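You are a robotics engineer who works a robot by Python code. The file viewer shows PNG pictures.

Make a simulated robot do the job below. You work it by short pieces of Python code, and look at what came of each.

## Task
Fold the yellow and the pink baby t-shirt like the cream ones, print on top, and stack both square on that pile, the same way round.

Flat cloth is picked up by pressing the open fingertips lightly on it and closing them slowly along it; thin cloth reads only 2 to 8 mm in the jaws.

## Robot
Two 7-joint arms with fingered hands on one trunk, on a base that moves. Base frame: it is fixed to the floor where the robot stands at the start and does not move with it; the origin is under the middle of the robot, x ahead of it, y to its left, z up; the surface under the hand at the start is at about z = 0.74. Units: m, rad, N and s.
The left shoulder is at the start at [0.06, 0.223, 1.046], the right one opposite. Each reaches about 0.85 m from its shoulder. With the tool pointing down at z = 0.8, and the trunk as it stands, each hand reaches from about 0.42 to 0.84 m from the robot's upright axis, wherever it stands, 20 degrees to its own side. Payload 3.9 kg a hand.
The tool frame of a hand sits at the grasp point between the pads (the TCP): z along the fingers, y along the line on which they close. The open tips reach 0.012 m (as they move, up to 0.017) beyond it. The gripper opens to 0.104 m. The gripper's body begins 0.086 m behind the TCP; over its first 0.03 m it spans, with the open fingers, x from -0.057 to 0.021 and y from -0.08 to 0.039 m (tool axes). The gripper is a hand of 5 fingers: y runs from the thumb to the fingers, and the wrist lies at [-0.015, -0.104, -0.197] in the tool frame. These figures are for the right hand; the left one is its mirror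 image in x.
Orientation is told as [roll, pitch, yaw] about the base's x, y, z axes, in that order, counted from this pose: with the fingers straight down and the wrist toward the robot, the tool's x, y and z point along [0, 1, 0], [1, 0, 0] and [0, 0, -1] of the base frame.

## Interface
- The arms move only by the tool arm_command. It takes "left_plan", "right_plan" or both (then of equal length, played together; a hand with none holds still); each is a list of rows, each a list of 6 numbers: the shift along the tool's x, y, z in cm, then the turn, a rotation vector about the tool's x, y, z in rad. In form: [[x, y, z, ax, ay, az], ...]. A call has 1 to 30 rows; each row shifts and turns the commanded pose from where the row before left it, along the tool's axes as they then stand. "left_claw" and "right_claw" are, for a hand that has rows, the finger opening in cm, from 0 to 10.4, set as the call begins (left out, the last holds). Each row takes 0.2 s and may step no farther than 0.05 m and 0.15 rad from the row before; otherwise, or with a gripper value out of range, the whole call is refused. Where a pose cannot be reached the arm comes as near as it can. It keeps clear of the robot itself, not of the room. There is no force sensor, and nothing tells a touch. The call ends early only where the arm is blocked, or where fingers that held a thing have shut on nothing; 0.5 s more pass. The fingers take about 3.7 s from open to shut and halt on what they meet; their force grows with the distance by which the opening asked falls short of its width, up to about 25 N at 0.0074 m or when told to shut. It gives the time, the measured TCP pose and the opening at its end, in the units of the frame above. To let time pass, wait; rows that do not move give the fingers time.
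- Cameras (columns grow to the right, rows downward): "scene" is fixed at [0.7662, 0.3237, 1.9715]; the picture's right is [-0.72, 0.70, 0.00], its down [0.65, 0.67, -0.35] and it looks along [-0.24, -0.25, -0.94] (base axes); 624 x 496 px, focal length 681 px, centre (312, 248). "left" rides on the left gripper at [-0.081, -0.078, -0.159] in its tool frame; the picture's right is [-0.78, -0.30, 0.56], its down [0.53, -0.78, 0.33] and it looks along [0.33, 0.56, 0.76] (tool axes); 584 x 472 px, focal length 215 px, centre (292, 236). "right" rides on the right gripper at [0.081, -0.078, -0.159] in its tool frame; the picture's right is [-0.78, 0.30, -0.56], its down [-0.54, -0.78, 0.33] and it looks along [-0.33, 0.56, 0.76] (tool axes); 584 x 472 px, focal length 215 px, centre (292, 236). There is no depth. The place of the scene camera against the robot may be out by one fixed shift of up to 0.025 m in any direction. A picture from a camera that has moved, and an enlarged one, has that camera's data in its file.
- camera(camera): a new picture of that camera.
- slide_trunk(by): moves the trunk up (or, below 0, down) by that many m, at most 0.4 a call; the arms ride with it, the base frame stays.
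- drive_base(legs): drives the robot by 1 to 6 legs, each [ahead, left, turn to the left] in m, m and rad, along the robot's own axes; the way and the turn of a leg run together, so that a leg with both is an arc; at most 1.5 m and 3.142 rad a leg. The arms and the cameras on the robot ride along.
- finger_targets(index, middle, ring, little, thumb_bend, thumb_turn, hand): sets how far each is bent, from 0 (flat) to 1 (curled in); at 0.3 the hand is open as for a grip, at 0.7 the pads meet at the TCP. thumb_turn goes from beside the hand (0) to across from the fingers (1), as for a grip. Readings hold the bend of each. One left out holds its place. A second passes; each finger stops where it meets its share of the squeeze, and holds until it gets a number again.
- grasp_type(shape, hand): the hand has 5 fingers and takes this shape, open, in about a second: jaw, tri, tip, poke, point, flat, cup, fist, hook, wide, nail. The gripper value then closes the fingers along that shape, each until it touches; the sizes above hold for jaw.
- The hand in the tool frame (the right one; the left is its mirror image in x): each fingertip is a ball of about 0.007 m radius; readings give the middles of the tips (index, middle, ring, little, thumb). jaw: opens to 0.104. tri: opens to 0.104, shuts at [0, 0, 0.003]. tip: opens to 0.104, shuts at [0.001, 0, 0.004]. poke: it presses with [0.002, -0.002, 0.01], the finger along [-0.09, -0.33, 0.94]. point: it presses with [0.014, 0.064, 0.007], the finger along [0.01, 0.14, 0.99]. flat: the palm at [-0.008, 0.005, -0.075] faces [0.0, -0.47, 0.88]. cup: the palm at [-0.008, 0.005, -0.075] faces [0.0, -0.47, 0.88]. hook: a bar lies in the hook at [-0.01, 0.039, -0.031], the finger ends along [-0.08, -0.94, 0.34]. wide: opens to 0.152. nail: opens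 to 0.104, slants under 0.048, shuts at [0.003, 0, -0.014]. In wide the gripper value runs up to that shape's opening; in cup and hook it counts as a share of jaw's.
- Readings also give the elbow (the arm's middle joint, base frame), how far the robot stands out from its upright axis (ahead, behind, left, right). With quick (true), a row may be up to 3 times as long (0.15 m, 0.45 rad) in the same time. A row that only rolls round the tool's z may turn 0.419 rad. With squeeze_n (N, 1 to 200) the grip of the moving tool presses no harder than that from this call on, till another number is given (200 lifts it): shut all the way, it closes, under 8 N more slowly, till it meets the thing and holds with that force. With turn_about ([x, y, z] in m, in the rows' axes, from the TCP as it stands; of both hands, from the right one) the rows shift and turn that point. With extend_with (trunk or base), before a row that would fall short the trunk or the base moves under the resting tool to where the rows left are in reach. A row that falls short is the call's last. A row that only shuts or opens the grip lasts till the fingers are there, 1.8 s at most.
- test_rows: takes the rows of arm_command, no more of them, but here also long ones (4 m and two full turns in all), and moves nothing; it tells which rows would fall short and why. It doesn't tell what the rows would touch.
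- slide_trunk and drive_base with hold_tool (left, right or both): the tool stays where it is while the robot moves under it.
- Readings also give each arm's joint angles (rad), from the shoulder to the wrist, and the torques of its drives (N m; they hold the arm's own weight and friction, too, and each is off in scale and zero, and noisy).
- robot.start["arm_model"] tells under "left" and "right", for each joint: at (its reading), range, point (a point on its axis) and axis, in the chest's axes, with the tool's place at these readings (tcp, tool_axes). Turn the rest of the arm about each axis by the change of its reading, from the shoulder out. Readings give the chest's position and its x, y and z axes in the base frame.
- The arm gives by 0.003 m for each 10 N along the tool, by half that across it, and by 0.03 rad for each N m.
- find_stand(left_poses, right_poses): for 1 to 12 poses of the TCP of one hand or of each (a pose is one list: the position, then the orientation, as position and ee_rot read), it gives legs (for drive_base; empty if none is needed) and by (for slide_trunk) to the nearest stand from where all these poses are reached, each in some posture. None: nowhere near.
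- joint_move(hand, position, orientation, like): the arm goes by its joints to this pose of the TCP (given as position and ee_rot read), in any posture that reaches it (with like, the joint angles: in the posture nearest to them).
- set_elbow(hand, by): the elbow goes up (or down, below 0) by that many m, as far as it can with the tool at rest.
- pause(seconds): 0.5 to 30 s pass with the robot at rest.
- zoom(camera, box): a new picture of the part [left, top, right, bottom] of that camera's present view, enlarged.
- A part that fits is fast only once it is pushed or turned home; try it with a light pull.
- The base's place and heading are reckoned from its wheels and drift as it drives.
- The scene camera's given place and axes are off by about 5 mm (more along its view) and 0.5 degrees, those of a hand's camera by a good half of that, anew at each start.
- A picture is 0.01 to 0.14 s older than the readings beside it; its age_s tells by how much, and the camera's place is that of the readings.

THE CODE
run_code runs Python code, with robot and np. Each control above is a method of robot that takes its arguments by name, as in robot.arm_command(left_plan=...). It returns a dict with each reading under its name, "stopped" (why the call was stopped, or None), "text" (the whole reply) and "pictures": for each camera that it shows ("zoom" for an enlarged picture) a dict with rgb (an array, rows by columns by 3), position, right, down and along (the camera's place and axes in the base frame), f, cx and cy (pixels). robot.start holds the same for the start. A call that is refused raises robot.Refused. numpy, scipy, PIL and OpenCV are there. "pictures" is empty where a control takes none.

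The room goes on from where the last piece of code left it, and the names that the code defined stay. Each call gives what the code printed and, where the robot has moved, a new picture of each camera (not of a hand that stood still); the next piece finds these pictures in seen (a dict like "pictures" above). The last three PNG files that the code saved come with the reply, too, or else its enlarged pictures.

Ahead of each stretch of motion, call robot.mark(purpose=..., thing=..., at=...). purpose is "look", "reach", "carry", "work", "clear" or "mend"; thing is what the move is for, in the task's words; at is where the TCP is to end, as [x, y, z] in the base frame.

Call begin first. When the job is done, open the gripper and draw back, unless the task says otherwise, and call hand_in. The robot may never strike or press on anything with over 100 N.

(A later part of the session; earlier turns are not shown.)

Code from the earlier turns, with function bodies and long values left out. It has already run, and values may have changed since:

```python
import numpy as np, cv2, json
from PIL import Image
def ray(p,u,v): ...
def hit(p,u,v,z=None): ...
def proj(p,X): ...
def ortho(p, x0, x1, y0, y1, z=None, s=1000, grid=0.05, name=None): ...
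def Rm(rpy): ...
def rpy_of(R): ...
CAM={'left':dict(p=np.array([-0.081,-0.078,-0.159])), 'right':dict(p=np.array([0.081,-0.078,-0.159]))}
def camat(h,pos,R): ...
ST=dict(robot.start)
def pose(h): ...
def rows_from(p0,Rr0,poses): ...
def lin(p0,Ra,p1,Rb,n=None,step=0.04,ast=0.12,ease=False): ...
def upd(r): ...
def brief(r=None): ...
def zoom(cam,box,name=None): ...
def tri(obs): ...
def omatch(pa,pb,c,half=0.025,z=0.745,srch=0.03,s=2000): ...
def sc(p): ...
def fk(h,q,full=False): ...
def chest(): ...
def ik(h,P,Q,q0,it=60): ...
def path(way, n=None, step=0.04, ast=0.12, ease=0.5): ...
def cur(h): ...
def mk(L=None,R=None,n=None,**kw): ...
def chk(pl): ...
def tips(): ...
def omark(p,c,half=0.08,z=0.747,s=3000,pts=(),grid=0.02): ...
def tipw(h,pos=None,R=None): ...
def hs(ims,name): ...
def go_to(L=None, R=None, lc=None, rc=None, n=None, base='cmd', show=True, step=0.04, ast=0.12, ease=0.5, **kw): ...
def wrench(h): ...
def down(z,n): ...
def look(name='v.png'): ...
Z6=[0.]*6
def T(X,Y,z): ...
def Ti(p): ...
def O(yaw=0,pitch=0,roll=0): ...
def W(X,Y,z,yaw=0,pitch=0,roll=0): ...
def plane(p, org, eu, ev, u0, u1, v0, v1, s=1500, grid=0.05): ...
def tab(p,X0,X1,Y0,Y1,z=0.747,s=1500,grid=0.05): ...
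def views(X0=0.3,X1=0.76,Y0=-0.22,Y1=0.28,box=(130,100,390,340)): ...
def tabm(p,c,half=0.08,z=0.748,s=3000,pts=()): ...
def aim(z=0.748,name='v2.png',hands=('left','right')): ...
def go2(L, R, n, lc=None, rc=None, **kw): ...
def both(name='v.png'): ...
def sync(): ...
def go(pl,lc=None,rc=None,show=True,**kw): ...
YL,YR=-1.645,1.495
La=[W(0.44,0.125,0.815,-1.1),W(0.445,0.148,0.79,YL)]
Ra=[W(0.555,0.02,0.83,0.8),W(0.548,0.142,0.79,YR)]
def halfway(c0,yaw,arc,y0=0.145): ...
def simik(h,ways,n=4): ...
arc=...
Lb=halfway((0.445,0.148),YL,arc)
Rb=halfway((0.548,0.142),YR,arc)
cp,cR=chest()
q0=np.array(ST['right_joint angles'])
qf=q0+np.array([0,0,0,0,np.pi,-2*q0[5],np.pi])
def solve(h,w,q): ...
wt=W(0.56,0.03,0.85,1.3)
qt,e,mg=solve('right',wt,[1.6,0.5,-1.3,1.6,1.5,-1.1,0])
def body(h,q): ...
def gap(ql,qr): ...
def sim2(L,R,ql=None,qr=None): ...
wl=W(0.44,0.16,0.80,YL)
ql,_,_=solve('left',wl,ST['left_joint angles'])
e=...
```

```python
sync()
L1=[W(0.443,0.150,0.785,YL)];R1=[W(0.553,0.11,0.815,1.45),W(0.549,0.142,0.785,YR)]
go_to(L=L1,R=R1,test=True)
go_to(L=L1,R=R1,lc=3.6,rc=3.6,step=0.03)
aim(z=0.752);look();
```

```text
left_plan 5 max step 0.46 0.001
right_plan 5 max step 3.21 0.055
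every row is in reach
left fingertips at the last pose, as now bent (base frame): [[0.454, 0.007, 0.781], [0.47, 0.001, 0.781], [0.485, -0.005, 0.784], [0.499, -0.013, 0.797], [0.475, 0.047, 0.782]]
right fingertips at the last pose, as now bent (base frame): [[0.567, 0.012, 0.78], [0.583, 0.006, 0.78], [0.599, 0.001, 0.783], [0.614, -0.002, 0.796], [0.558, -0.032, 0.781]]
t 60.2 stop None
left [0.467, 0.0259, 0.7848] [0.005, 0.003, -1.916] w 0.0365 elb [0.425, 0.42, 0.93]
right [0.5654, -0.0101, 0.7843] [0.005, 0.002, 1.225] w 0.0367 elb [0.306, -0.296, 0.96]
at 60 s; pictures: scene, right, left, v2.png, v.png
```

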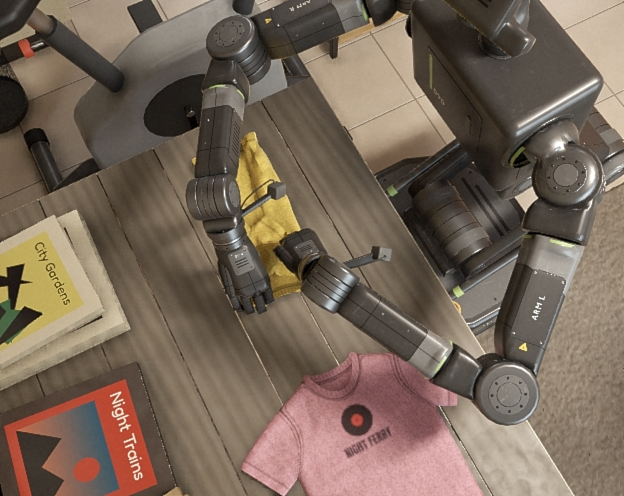

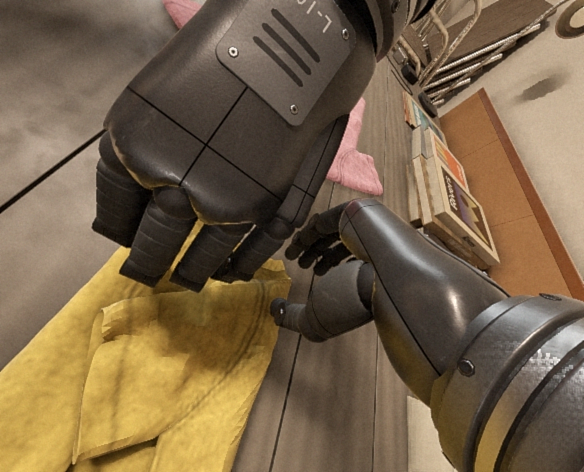

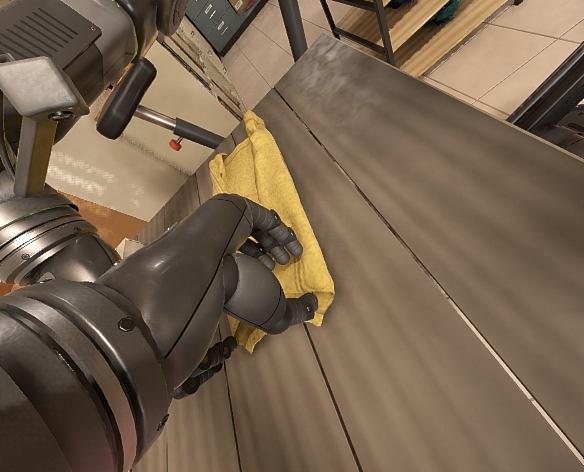

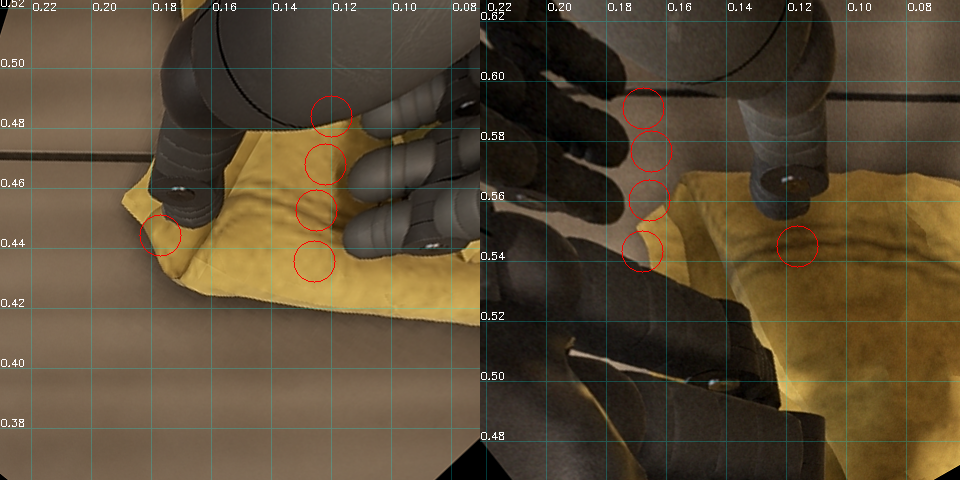

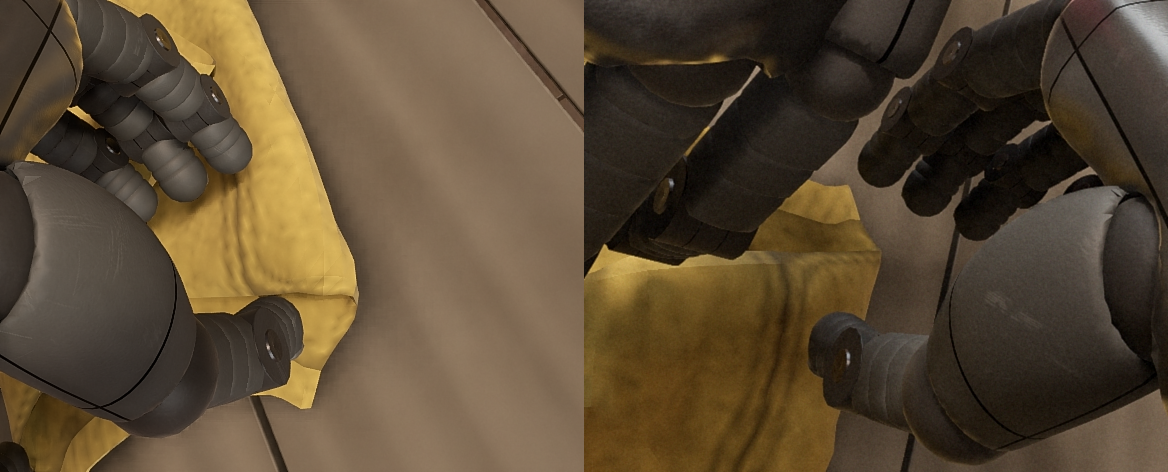

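```python
robot.mark(purpose='reach',thing='yellow t-shirt',at=list(T(0.443,0.146,0.752)))
go_to(L=[W(0.443,0.146,0.752,YL)],R=[W(0.549,0.134,0.7515,YR)],n=4,ease=1);tips()
r=go(dict(left_plan=[Z6],right_plan=[Z6]),0,0);tips()
look();s=views()
```

```text
t 61.5 stop None
left [0.4662, 0.0218, 0.7544] [0.007, -0.002, -1.916] w 0.0365 elb [0.42, 0.417, 0.916]
right [0.5638, -0.0176, 0.754] [0.003, 0.0, 1.223] w 0.0369 elb [0.299, -0.298, 0.943]
left tips tool [[-0.0058, 0.0237, 0.0042], [0.0108, 0.0253, 0.0035], [0.0271, 0.0265, 0.0012], [0.0433, 0.0275, -0.0123], [-0.0004, -0.0265, 0.0025]]
   base [[0.4527, 0.0014, 0.7502], [0.4678, -0.0057, 0.751], [0.4827, -0.0123, 0.7534], [0.4976, -0.0187, 0.7671], [0.4748, 0.0469, 0.7518]] bend [0.57, 0.57, 0.56, 0.56, 0.56, 1.0] tq [11.95, 3.88, 6.06, 1.75, 0.04, 0.57, -0.13]
right tips tool [[0.0056, 0.0254, 0.0037], [-0.0114, 0.0243, 0.0039], [-0.0278, 0.0248, -0.0001], [-0.0419, 0.0285, -0.0119], [-0.0009, -0.0249, 0.0027]]
   base [[0.5672, 0.0082, 0.7503], [0.5828, 0.0014, 0.7501], [0.5984, -0.0038, 0.754], [0.6129, -0.0051, 0.7658], [0.5562, -0.0413, 0.7513]] bend [0.56, 0.56, 0.56, 0.56, 0.55, 1.0] tq [14.23, 0.7, 3.54, 1.82, 0.2, 0.03, -0.01]
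t 63.9 stop None
left [0.4668, 0.0211, 0.7553] [0.009, 0.002, -1.916] w 0.0 elb [0.42, 0.416, 0.916]
right [0.564, -0.0176, 0.7543] [0.003, 0.002, 1.223] w 0.0 elb [0.299, -0.298, 0.943]
left tips tool [[-0.0061, 0.0033, 0.0043], [0.0112, 0.0026, 0.0035], [0.0267, -0.0001, 0.0016], [0.0432, 0.0011, -0.0116], [0.0027, -0.0095, 0.0039]]
   base [[0.46, 0.0201, 0.7509], [0.4765, 0.0149, 0.7519], [0.492, 0.0122, 0.7539], [0.507, 0.0055, 0.7673], [0.4726, 0.0291, 0.7514]] bend [0.69, 0.71, 0.71, 0.72, 0.7, 1.0] tq [11.95, 4.34, 4.79, 1.9, 0.05, 0.39, -0.08]
right tips tool [[0.0059, 0.0038, 0.0041], [-0.0136, 0.0021, 0.0041], [-0.0279, 0.0001, 0.0002], [-0.0426, 0.0024, -0.0124], [0.0004, -0.0095, 0.0034]]
   base [[0.5597, -0.012, 0.7502], [0.5775, -0.0203, 0.7502], [0.5903, -0.027, 0.754], [0.6049, -0.0299, 0.7666], [0.5604, -0.0264, 0.7509]] bend [0.7, 0.71, 0.72, 0.72, 0.68, 1.0] tq [13.57, 0.66, 3.78, 1.61, 0.22, 0.34, -0.09]
at 65 s; pictures: scene, right, left, v.png, o1.png
```

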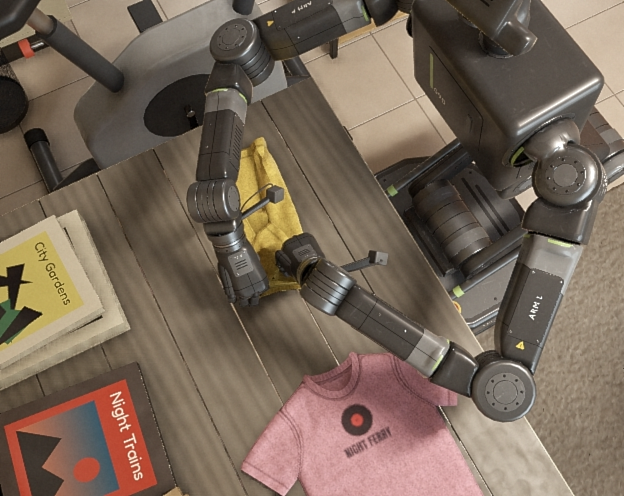

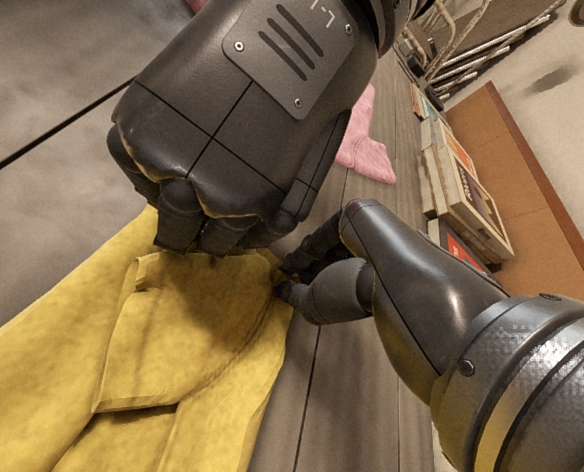

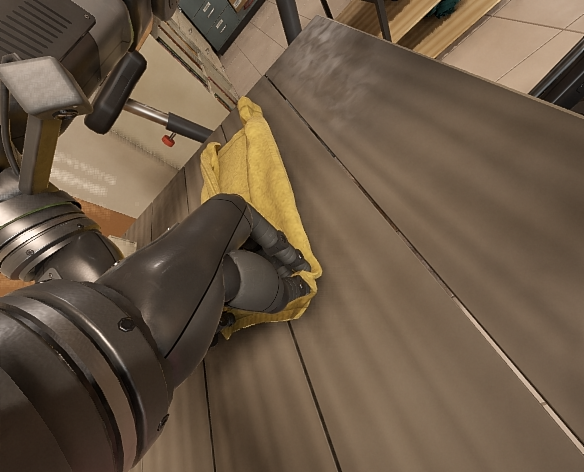

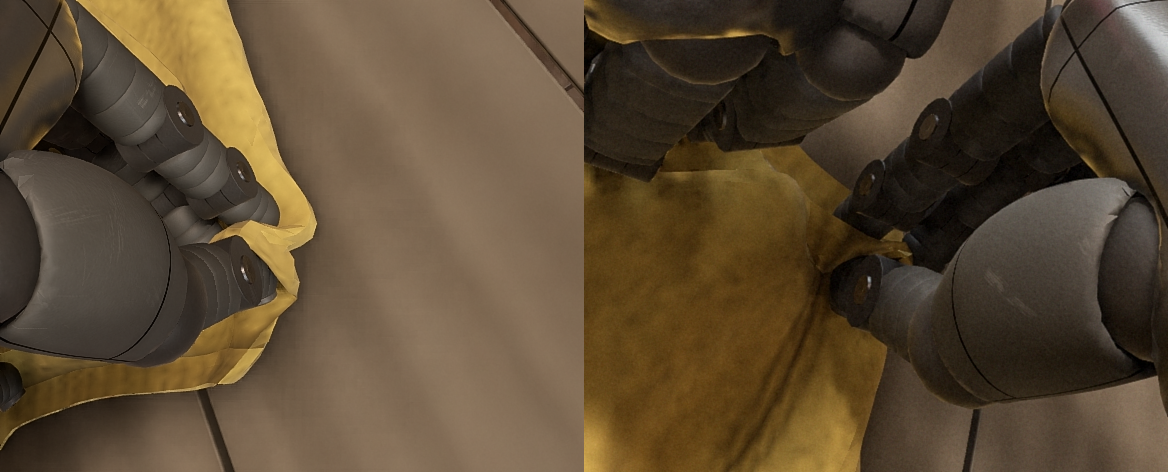

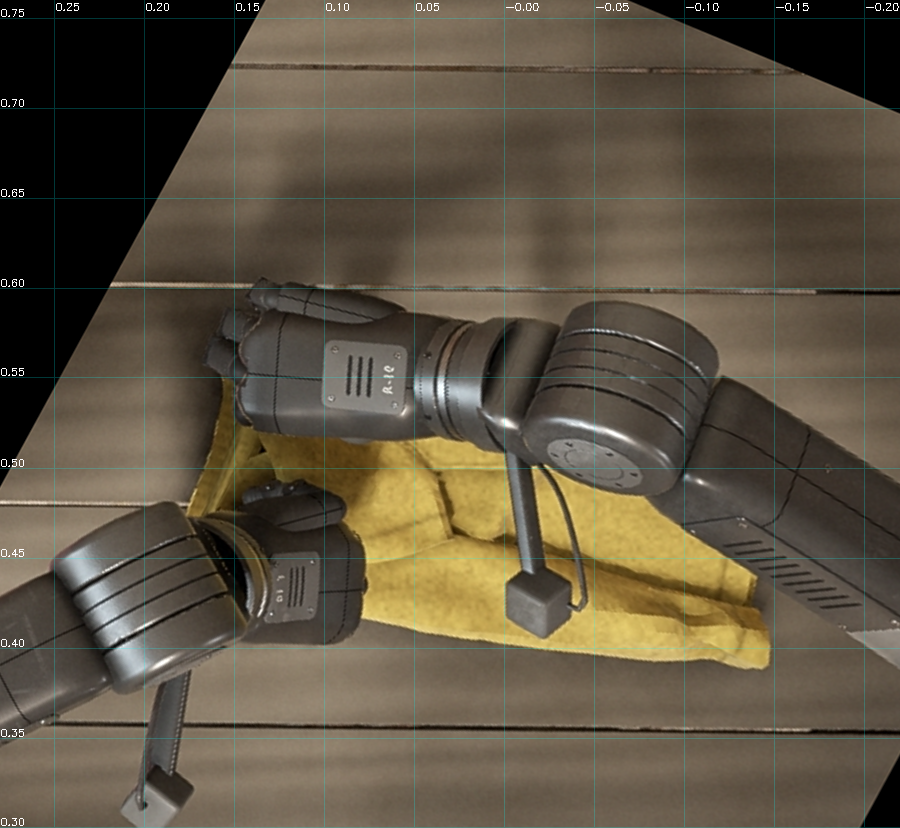

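```python
def hw(dy,z,ro,dx=0,sl=0.113):
    return W(0.443+sl*dy+dx,0.146+dy,z,YL,0,ro),W(0.549+sl*dy+dx,0.134+dy,z,YR,0,ro)
pts=[hw(0,0.79,0),hw(-0.005,0.845,0.05),hw(-0.035,0.882,0.15)]
robot.mark(purpose='work',thing='yellow t-shirt',at=list(hw(-0.17,0.79,0)[0][0]))
go2([p[0] for p in pts],[p[1] for p in pts],10)
s=views(); a=zoom('left',[160,60,420,400]);b=zoom('right',[0,150,400,472]);hs([a['rgb'],b['rgb']],'v.png')
```

```text
t 67.9 stop None
left [0.4517, -0.0114, 0.8821] [-0.005, 0.154, -1.92] w 0.0 elb [0.466, 0.351, 0.991]
right [0.5507, -0.0507, 0.8819] [0.012, -0.147, 1.227] w 0.0 elb [0.281, -0.344, 0.986]
at 70 s; pictures: scene, right, left, o1.png, v.png
```

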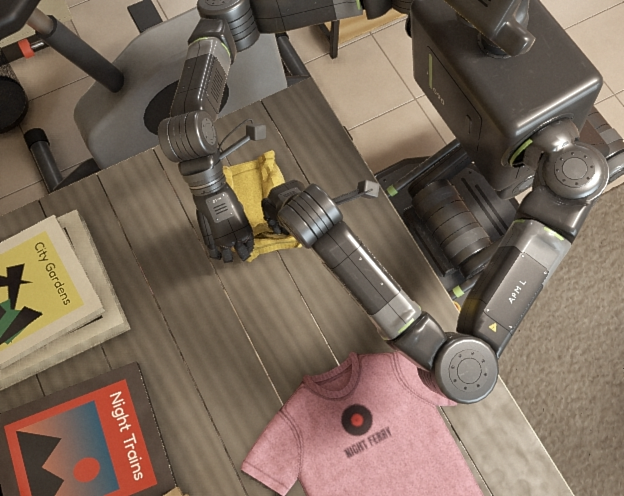

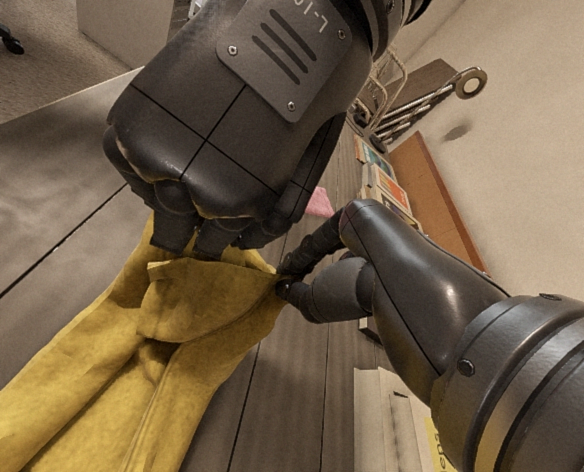

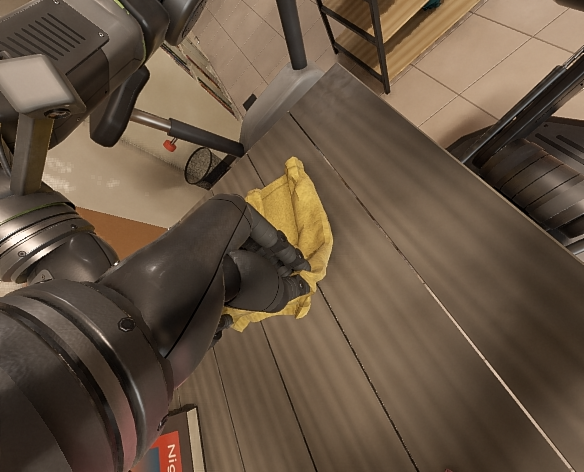

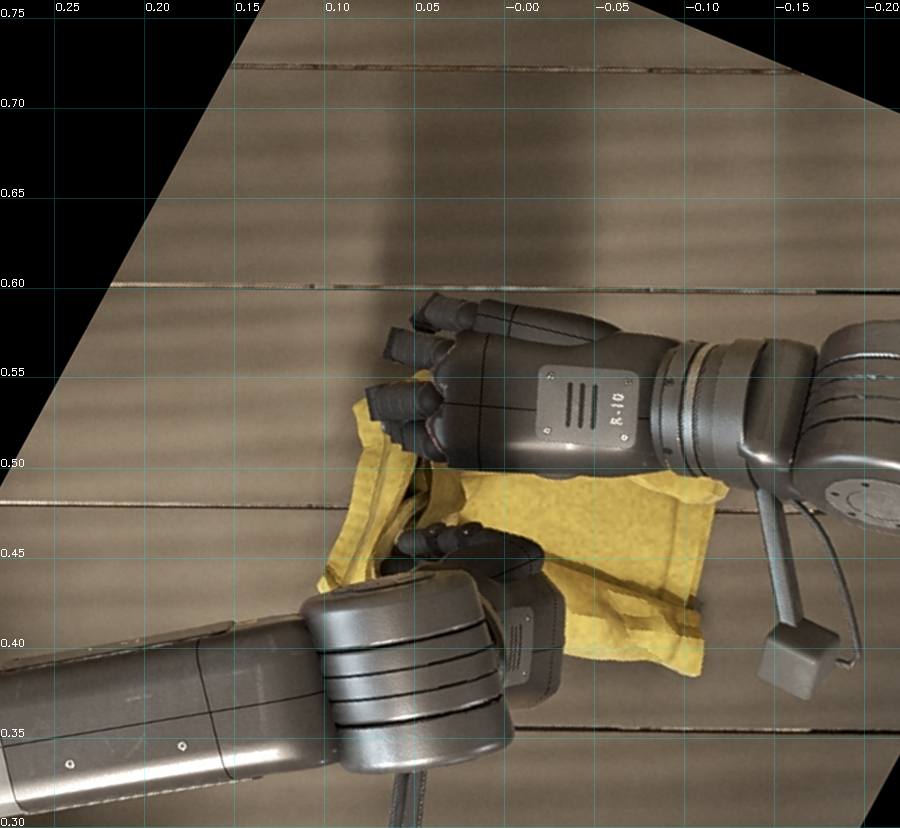

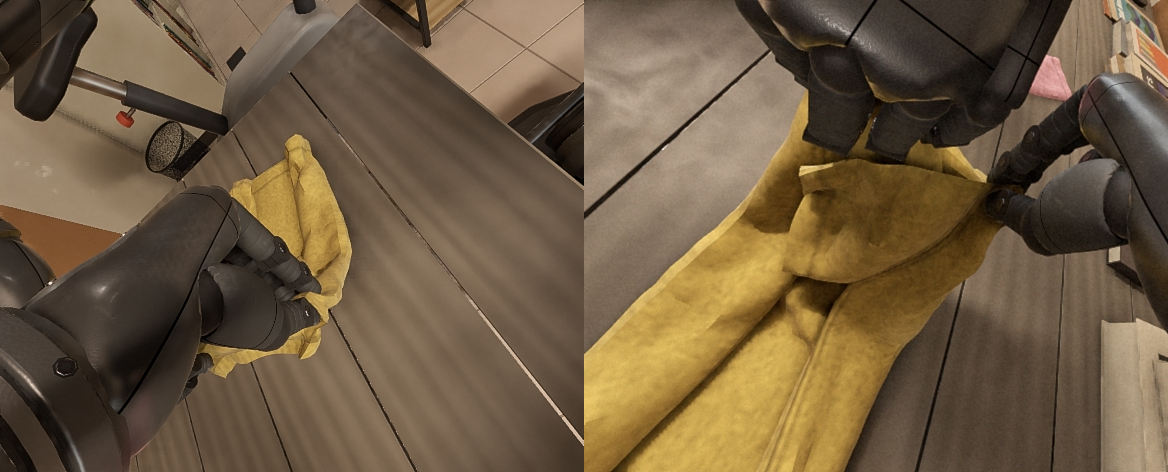

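```python
pts=[hw(-0.09,0.878,0.25,-0.004),hw(-0.14,0.85,0.32,-0.008),hw(-0.165,0.825,0.36,-0.01)]
go2([p[0] for p in pts],[p[1] for p in pts],10)
s=views(); a=zoom('left',[160,100,420,440]);b=zoom('right',[0,150,400,472]);hs([a['rgb'],b['rgb']],'v.png')
```

```text
t 75.1 stop None
left [0.3933, -0.1296, 0.8241] [-0.019, 0.361, -1.925] w 0.0 elb [0.461, 0.2, 0.992]
right [0.4916, -0.1699, 0.8242] [0.033, -0.356, 1.22] w 0.0 elb [0.164, -0.419, 0.93]
at 75 s; pictures: scene, right, left, o1.png, v.png
```

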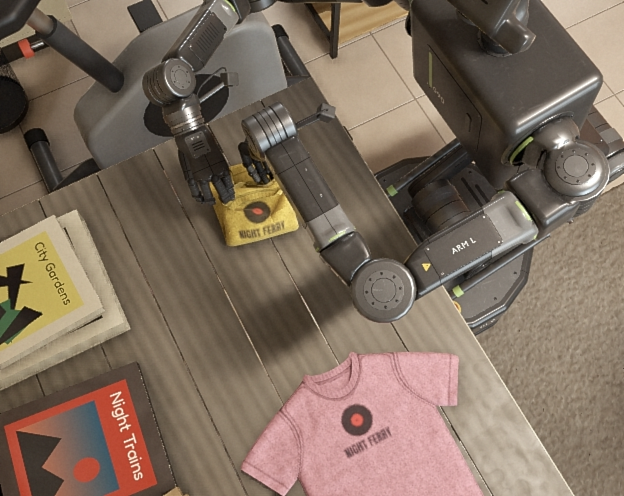

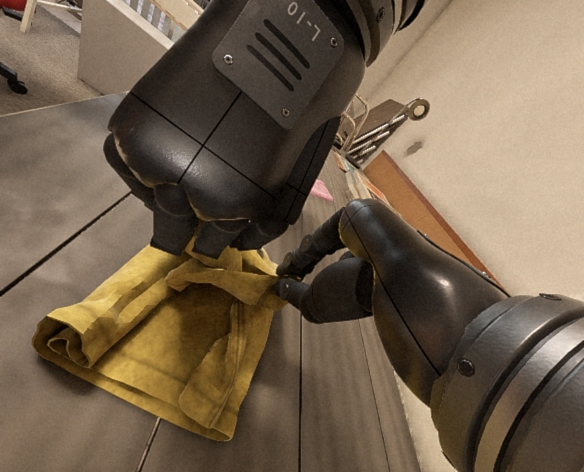

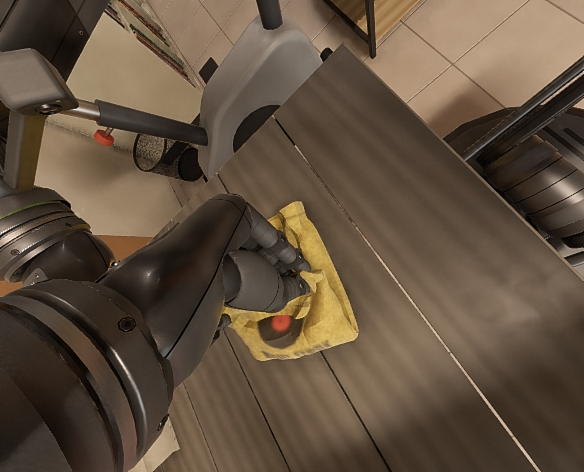

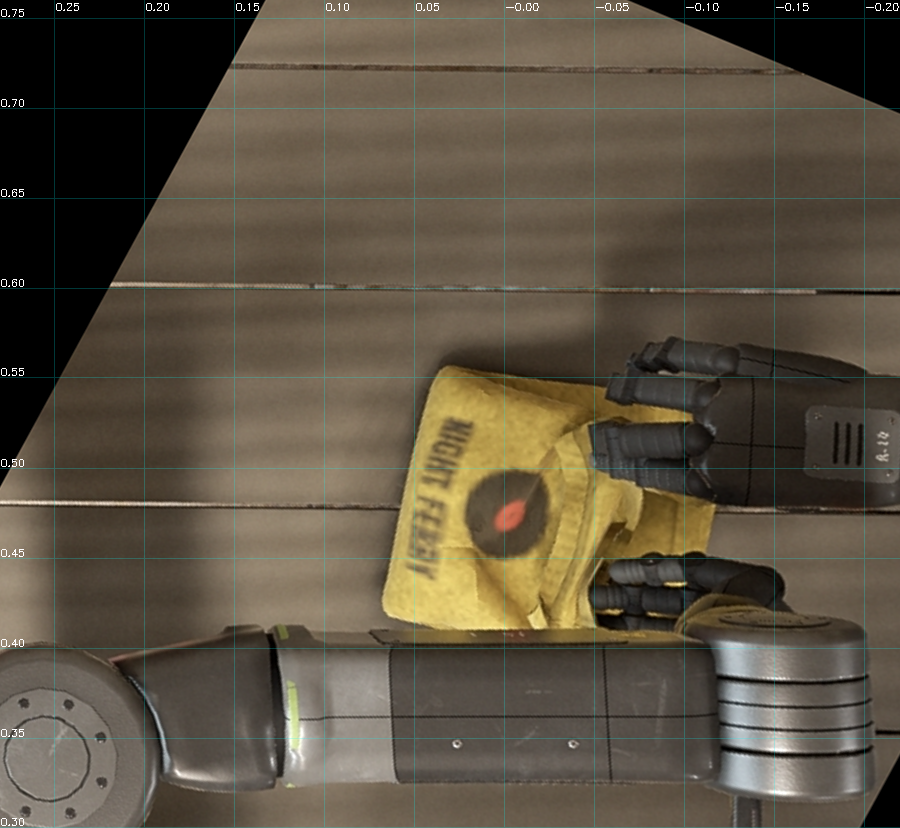

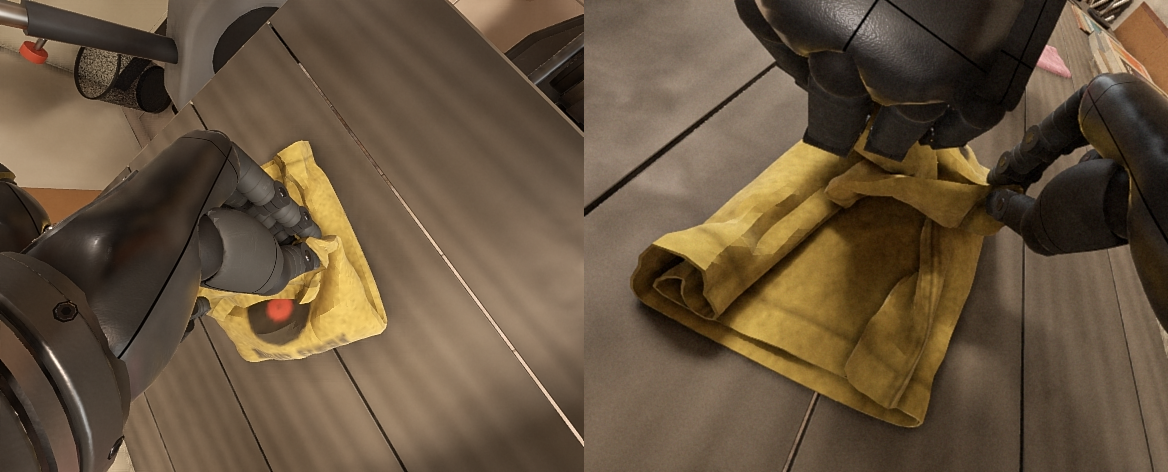

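```python
go2([hw(-0.192,0.803,0.36,-0.01)[0],hw(-0.207,0.786,0.33,-0.01)[0]],[hw(-0.181,0.802,0.36,-0.007)[1],hw(-0.19,0.782,0.33,-0.004)[1]],6)
def pk(box=(170,130,330,270),X0=0.36,X1=0.60,Y0=-0.17,Y1=0.11,z=0.765):
    s=sc(zoom('scene',box));Image.fromarray(tab(s,X0,X1,Y0,Y1,z=z,s=3000,grid=0.02)).save('o1.png');return s
s=pk(); a=zoom('left',[190,160,400,420]);b=zoom('right',[60,150,400,440]);hs([a['rgb'],b['rgb']],'v.png')
```

```text
t 76.8 stop None
left [0.3779, -0.1694, 0.7854] [-0.019, 0.332, -1.927] w 0.0 elb [0.453, 0.171, 1.003]
right [0.488, -0.1941, 0.7818] [0.031, -0.332, 1.222] w 0.0 elb [0.152, -0.42, 0.9179]
at 77 s; pictures: scene, right, left, o1.png, v.png
```

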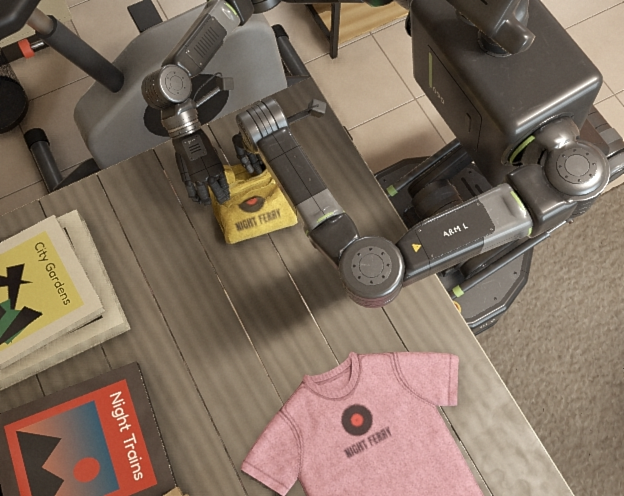

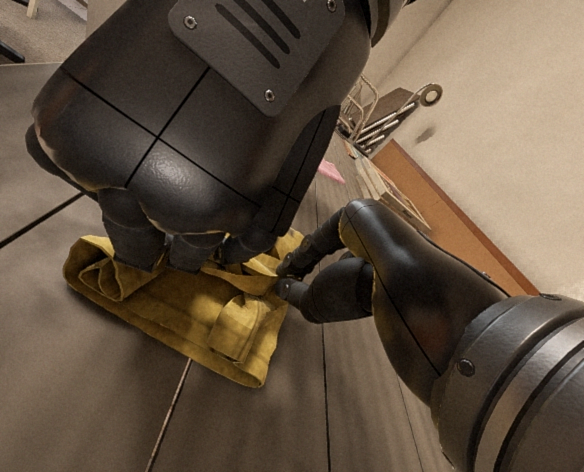

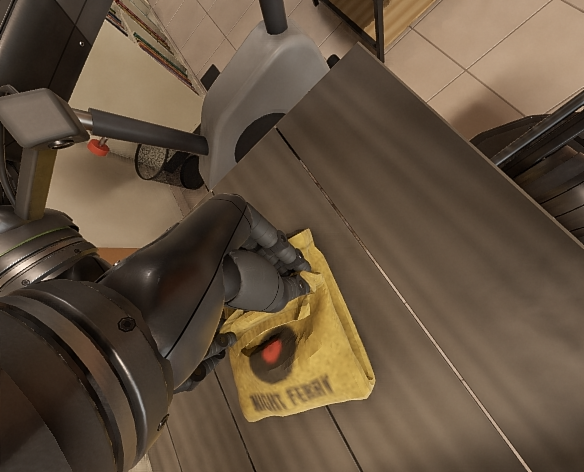

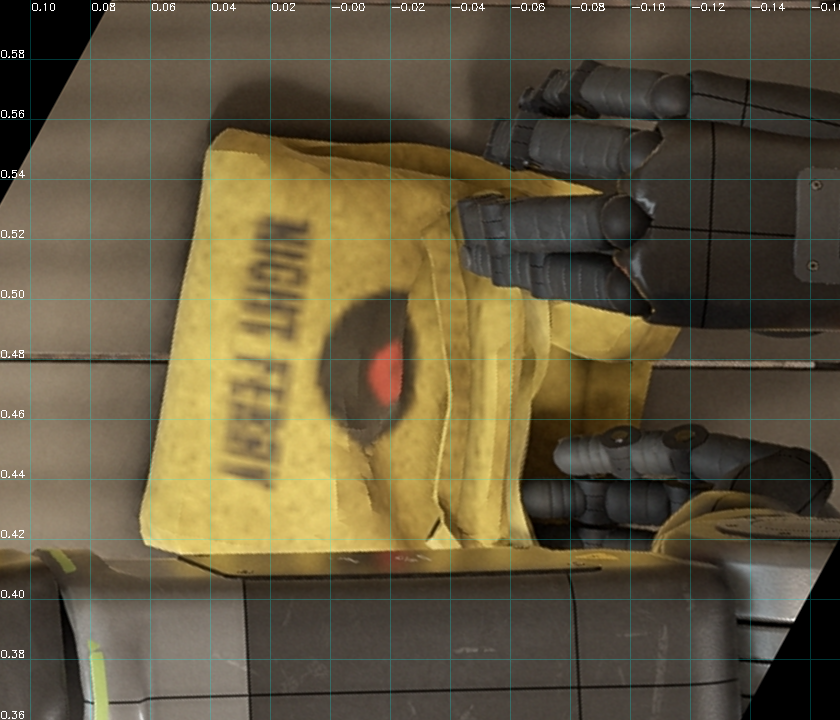

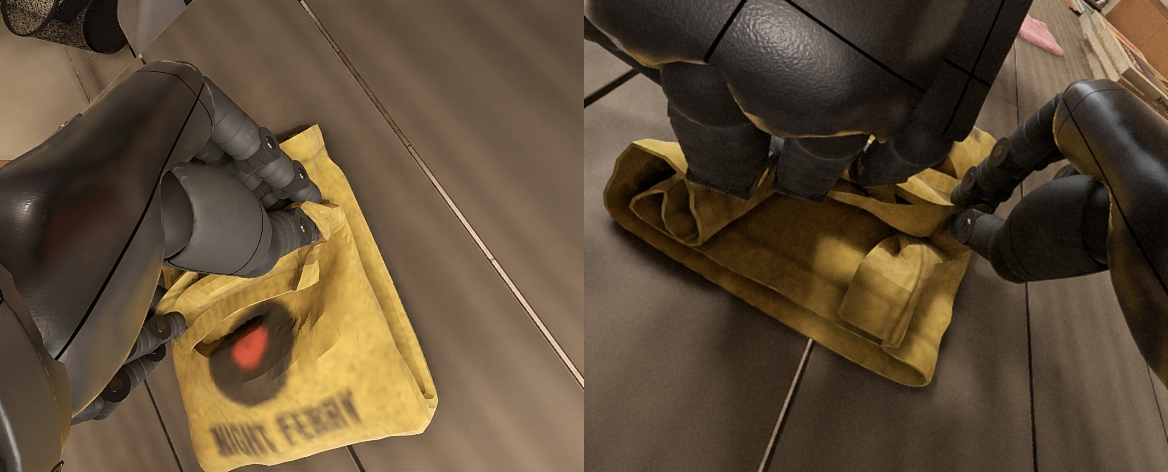

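```python
robot.mark(purpose='work',thing='yellow t-shirt',at=list(hw(-0.27,0.785,0.1)[0][0]))
go2([hw(-0.218,0.786,0.2,-0.009)[0]],[hw(-0.201,0.782,0.2,-0.004)[1]],5,lc=2.4,rc=2.4)
s=pk(); a=zoom('left',[190,160,400,420]);b=zoom('right',[60,150,400,440]);hs([a['rgb'],b['rgb']],'v.png')
Ls=[hw(-0.25,0.784,0.1,-0.006)[0],hw(-0.275,0.785,0.05,-0.005)[0]];Rs=[hw(-0.233,0.781,0.1,-0.004)[1],hw(-0.258,0.782,0.05,-0.004)[1]]
go2(Ls,Rs,6,test=True)
```

```text
t 78.5 stop None
left [0.3744, -0.1795, 0.7848] [-0.01, 0.199, -1.918] w 0.0274 elb [0.457, 0.188, 0.987]
right [0.4844, -0.2044, 0.7817] [0.021, -0.197, 1.225] w 0.0258 elb [0.159, -0.422, 0.932]
left_plan 6 max step 1.16 0.033
right_plan 6 max step 1.17 0.033
every row is in reach
left fingertips at the last pose, as now bent (base frame): [[0.344, -0.25, 0.779], [0.36, -0.255, 0.779], [0.376, -0.261, 0.783], [0.389, -0.268, 0.795], [0.363, -0.214, 0.783]]
right fingertips at the last pose, as now bent (base frame): [[0.464, -0.238, 0.779], [0.48, -0.244, 0.779], [0.495, -0.248, 0.782], [0.51, -0.253, 0.795], [0.456, -0.278, 0.778]]
at 81 s; pictures: scene, right, left, o1.png, v.png
```

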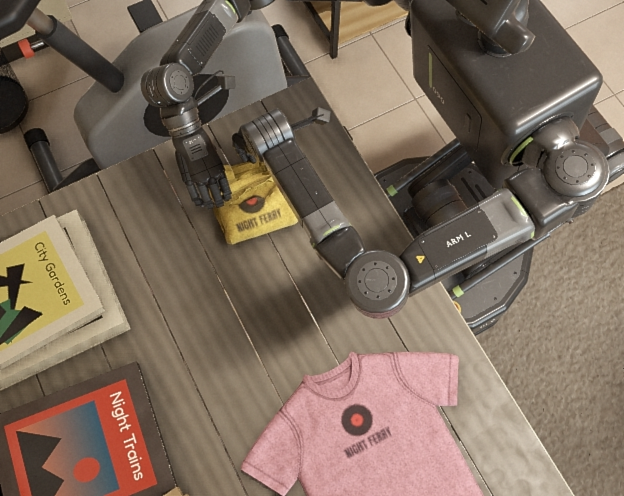

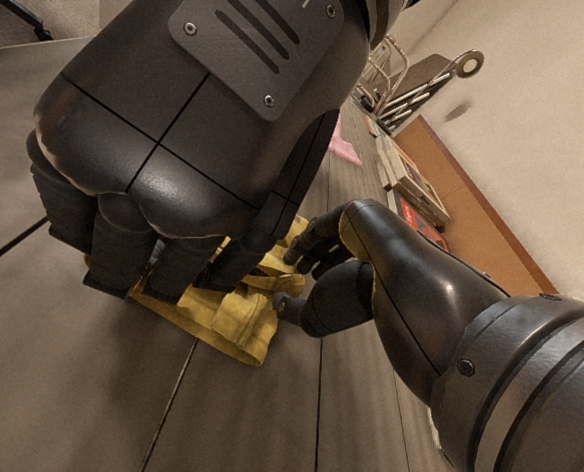

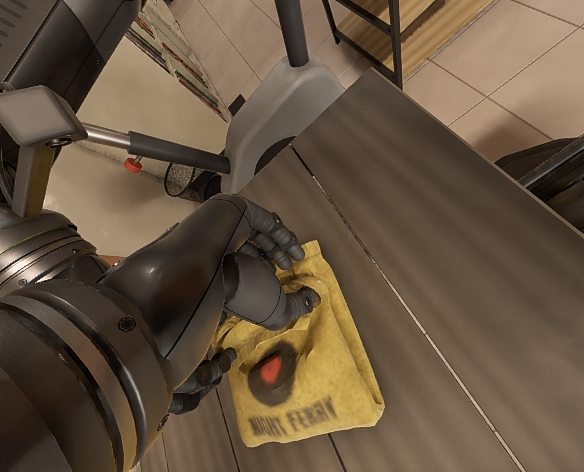

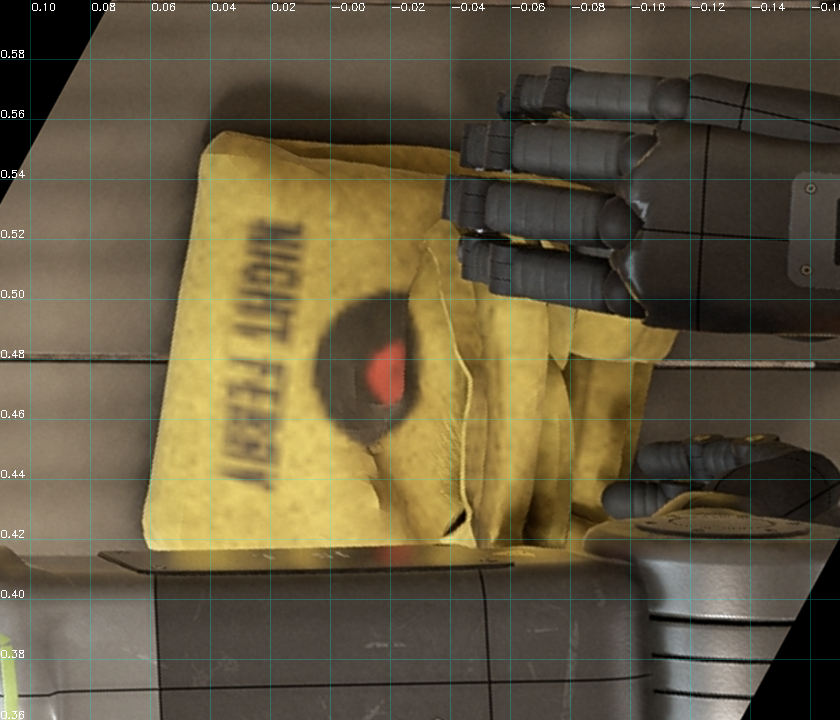

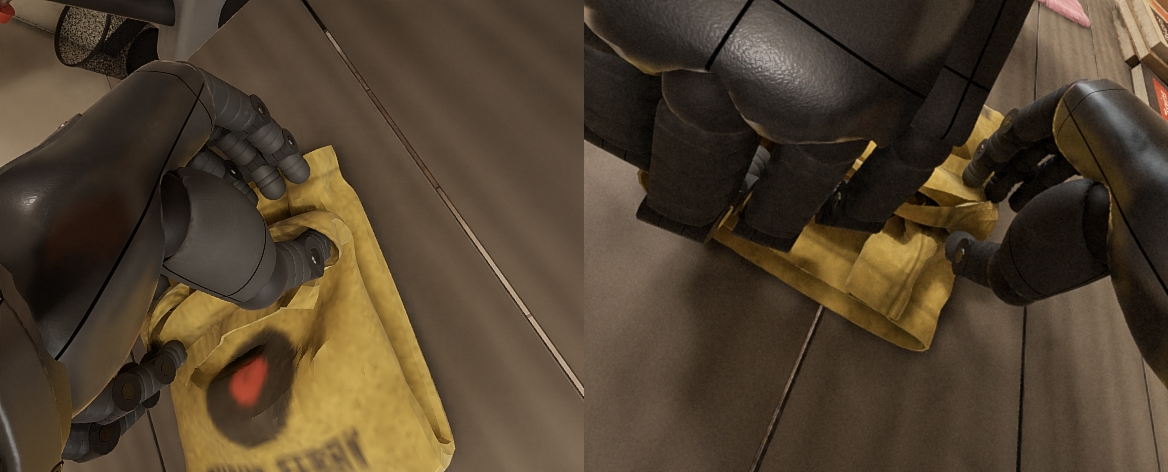

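```python
go2(Ls,Rs,8)
s=pk(); a=zoom('left',[190,190,430,472]);b=zoom('right',[60,150,400,440]);hs([a['rgb'],b['rgb']],'v.png')
```

```text
t 83.7 stop None
left [0.3565, -0.2343, 0.7842] [0.002, 0.052, -1.922] w 0.0234 elb [0.448, 0.163, 0.987]
right [0.463, -0.258, 0.7815] [0.01, -0.051, 1.229] w 0.0258 elb [0.1411, -0.4381, 0.953]
at 85 s; pictures: scene, right, left, o1.png, v.png
```

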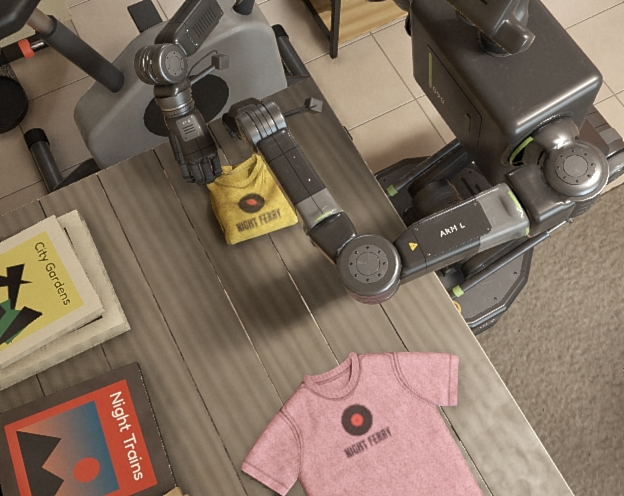

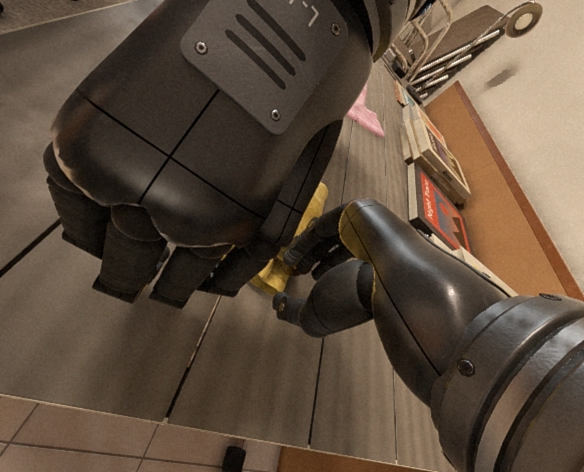

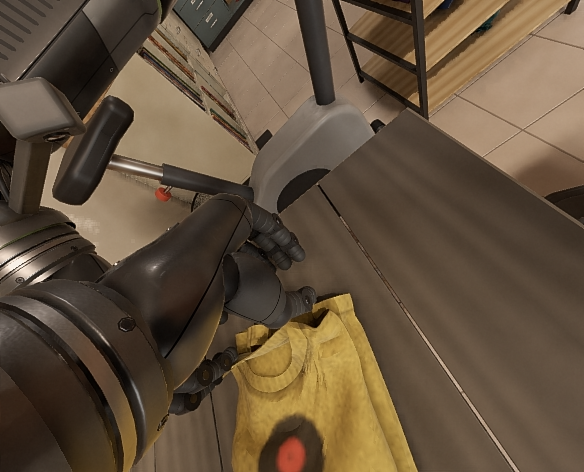

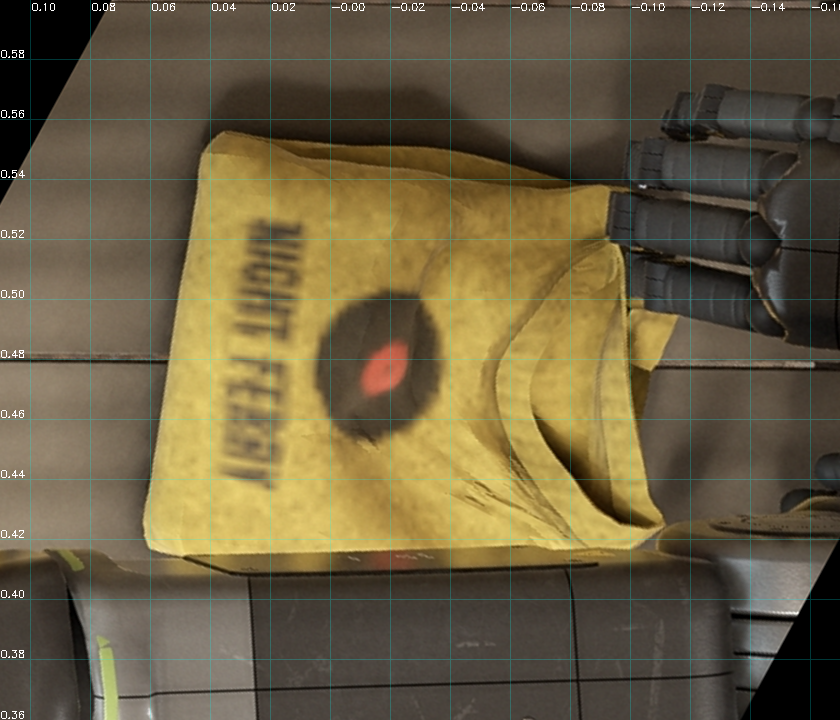

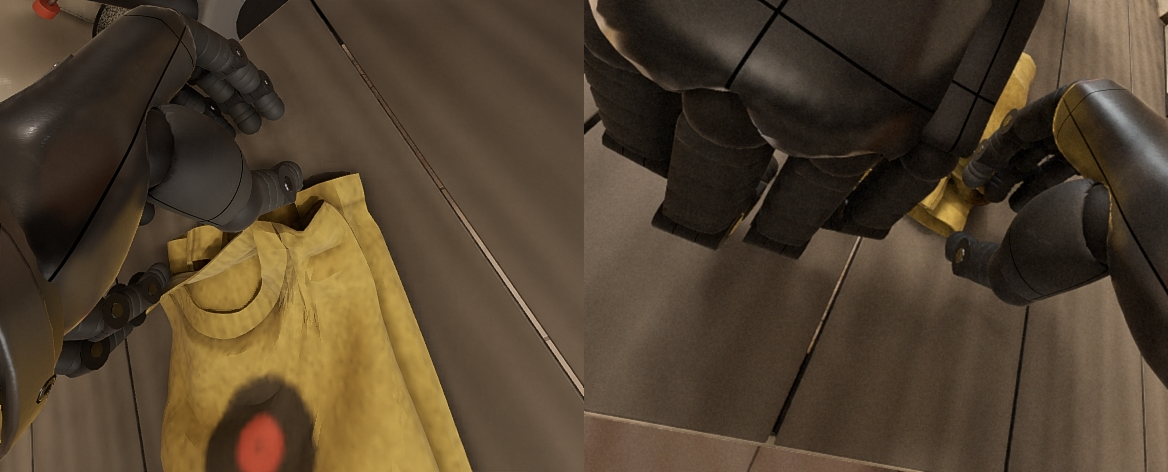

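```python
def body(h,q,w=0.04):
    P,Q,pts,_=fk(h,q,True);s=1 if h=='right' else -1
    f=lambda v:P+Q@(np.array(v)*[s,1,1])
    seg=[(pts[3],pts[5],0.05),(pts[5],pts[6],0.048),(pts[6],f([-0.017,-0.03,-0.11]),0.038),(P+Q@CAM[h]['p'],P+Q@CAM[h]['p']*0.999,0.024),(P+Q@CAM[h]['p'],f([-0.01,-0.08,-0.16]),0.01),(pts[1],pts[3],0.06),
         (f([0,-0.045,-0.07]),f([0,-w/2-0.007,0]),0.013)]
    for x in(0.01,-0.011,-0.03,-0.047):
        seg+=[(f([x,0.025,-0.075]),f([x,w/2+0.025,-0.035]),0.011),(f([x,w/2+0.025,-0.035]),f([x,w/2+0.007,0]),0.009),(f([x,0.02,-0.075]),f([x*0.6-0.006,-0.025,-0.115]),0.016)]
    return np.array([np.r_[a+(b-a)*t,r] for a,b,r in seg for t in np.linspace(0,1,5)])
def gap(ql,qr):
    A=body('left',ql);B=body('right',qr)
    return (np.linalg.norm(A[:,None,:3]-B[None,:,:3],axis=2)-A[:,None,3]-B[None,:,3]).min()
print('now',gap(ST['left_joint angles'],ST['right_joint angles']))
d=np.radians
for a,b in[(0,60),(10,60),(20,60),(30,50),(30,60),(45,45),(10,70),(0,80)]:
    print(a,b,end=' ');sim2([W(0.535,0.028,0.755,d(-97-a))],[W(0.427,0.043,0.755,d(-97+b))],qr=[1.4,0.6,-1,2,0.8,-1.6,1.2])
```

```text
now 0.031830712774317295
0 60 [0.535 0.028 0.755] e 0.000 0.000 mg 0.69 0.23 gap 0.016 [ 1.47  0.29 -1.43  1.32  1.75 -1.06 -0.8 ] [ 1.81  0.17 -1.94  2.04  1.1  -1.77  2.55]
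10 60 [0.535 0.028 0.755] e 0.000 0.000 mg 0.64 0.23 gap 0.024 [ 1.47  0.24 -1.41  1.21  1.83 -1.18 -1.03] [ 1.81  0.17 -1.94  2.04  1.1  -1.77  2.55]
20 60 [0.535 0.028 0.755] e 0.000 0.000 mg 0.58 0.23 gap 0.026 [ 1.48  0.18 -1.39  1.1   1.88 -1.3  -1.23] [ 1.81  0.17 -1.94  2.04  1.1  -1.77  2.55]
30 50 [0.535 0.028 0.755] e 0.000 0.000 mg 0.51 0.22 gap 0.018 [ 1.49  0.11 -1.39  0.98  1.92 -1.42 -1.43] [ 1.84  0.12 -1.96  1.98  1.22 -1.78  2.7 ]
30 60 [0.535 0.028 0.755] e 0.000 0.000 mg 0.51 0.23 gap 0.018 [ 1.49  0.11 -1.39  0.98  1.92 -1.42 -1.43] [ 1.81  0.17 -1.94  2.04  1.1  -1.77  2.55]
45 45 [0.535 0.028 0.755] e 0.000 0.000 mg 0.39 0.21 gap 0.009 [ 1.52 -0.01 -1.4   0.78  1.93 -1.6  -1.71] [ 1.84  0.1  -1.96  1.94  1.27 -1.8   2.76]
10 70 [0.535 0.028 0.755] e 0.000 0.000 mg 0.64 0.20 gap 0.034 [ 1.47  0.24 -1.41  1.21  1.83 -1.18 -1.03] [ 1.72  0.25 -1.87  2.11  0.93 -1.8   2.36]
0 80 [0.535 0.028 0.755] e 0.000 0.000 mg 0.69 0.13 gap 0.039 [ 1.47  0.29 -1.43  1.32  1.75 -1.06 -0.8 ] [ 1.52  0.35 -1.69  2.16  0.71 -1.88  2.05]
at 85 s; pictures: none, as the robot has not moved
```

```python
sync()
YL2,YR2=d(-112),d(-35)
L1=[W(0.405,-0.13,0.815,YL),W(0.43,0.0,0.835,YL),W(0.505,0.075,0.83,d(-105)),W(0.535,0.045,0.815,YL2),W(0.535,0.028,0.80,YL2)]
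R1=[W(0.513,-0.145,0.805,YR),W(0.51,-0.15,0.83,d(70)),W(0.48,-0.11,0.835,d(30)),W(0.44,-0.01,0.825,d(-12)),W(0.427,0.043,0.80,YR2)]
sim2(L1,R1)
go2(L1,R1,24,test=True)
```

```text
[ 0.405 -0.13   0.815] e 0.000 0.000 mg 0.38 0.68 gap 0.027 [ 1.59 -0.02 -1.49  1.54  1.47 -1.   -0.12] [ 1.3   0.96 -1.05  1.65  1.82 -1.32 -0.92]
[ 0.43  -0.     0.835] e 0.000 0.000 mg 0.71 0.72 gap 0.048 [ 1.59  0.36 -1.42  1.8   1.59 -1.05 -0.26] [ 1.32  1.05 -1.04  1.79  1.73 -1.22 -0.59]
[0.505 0.075 0.83 ] e 0.000 0.000 mg 0.78 0.31 gap 0.079 [ 1.56  0.44 -1.35  1.51  1.86 -1.23 -0.84] [ 1.34  1.08 -1.12  2.2   1.11 -1.2   0.57]
[0.535 0.045 0.815] e 0.000 0.000 mg 0.67 0.14 gap 0.008 [ 1.56  0.27 -1.35  1.24  1.9  -1.32 -1.06] [ 1.59  0.56 -1.49  2.3   0.83 -1.86  1.81]
[0.535 0.028 0.8  ] e 0.000 0.000 mg 0.62 0.24 gap 0.030 [ 1.54  0.22 -1.37  1.2   1.89 -1.29 -1.07] [ 1.94  0.18 -1.9   2.09  1.2  -1.77  2.51]
left_plan 24 max step 3.69 0.045
right_plan 24 max step 1.95 0.139
every row is in reach
left fingertips at the last pose, as now bent (base frame): [[0.506, -0.127, 0.796], [0.52, -0.137, 0.796], [0.533, -0.148, 0.8], [0.543, -0.158, 0.812], [0.535, -0.1, 0.797]]
right fingertips at the last pose, as now bent (base frame): [[0.44, -0.084, 0.796], [0.427, -0.095, 0.796], [0.415, -0.106, 0.799], [0.404, -0.116, 0.812], [0.41, -0.057, 0.797]]
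at 89 s; pictures: scene
```

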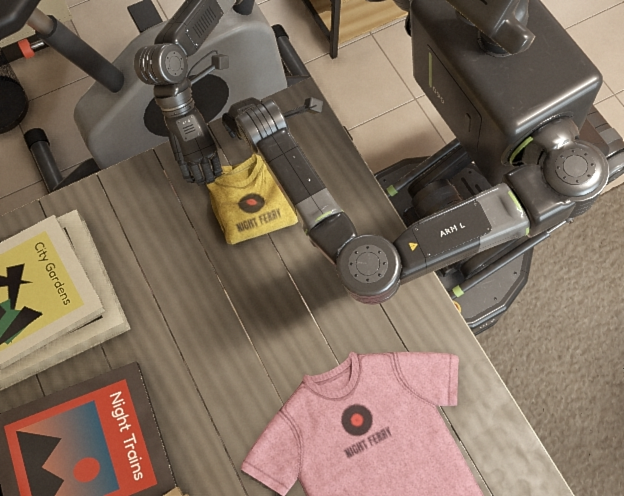

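```python
L1[3]=W(0.542,0.065,0.82,YL2);R1[3]=W(0.43,-0.01,0.825,d(-14))
L1[4]=W(0.536,0.028,0.797,YL2);R1[4]=W(0.427,0.043,0.797,YR2)
robot.mark(purpose='reach',thing='folded yellow t-shirt',at=list(L1[-1][0]))
go2(L1,R1,27,lc=4.2,rc=4.2,ease=0.3)
s=pk();aim(z=0.76)
```

```text
t 95.1 stop None
left [0.5233, -0.1158, 0.7966] [-0.005, 0.002, -2.225] w 0.0403 elb [0.468, 0.248, 0.98]
right [0.4233, -0.0735, 0.7971] [0.002, -0.003, -0.885] w 0.0416 elb [0.319, -0.29, 1.009]
at 95 s; pictures: scene, right, left, o1.png, v2.png
```

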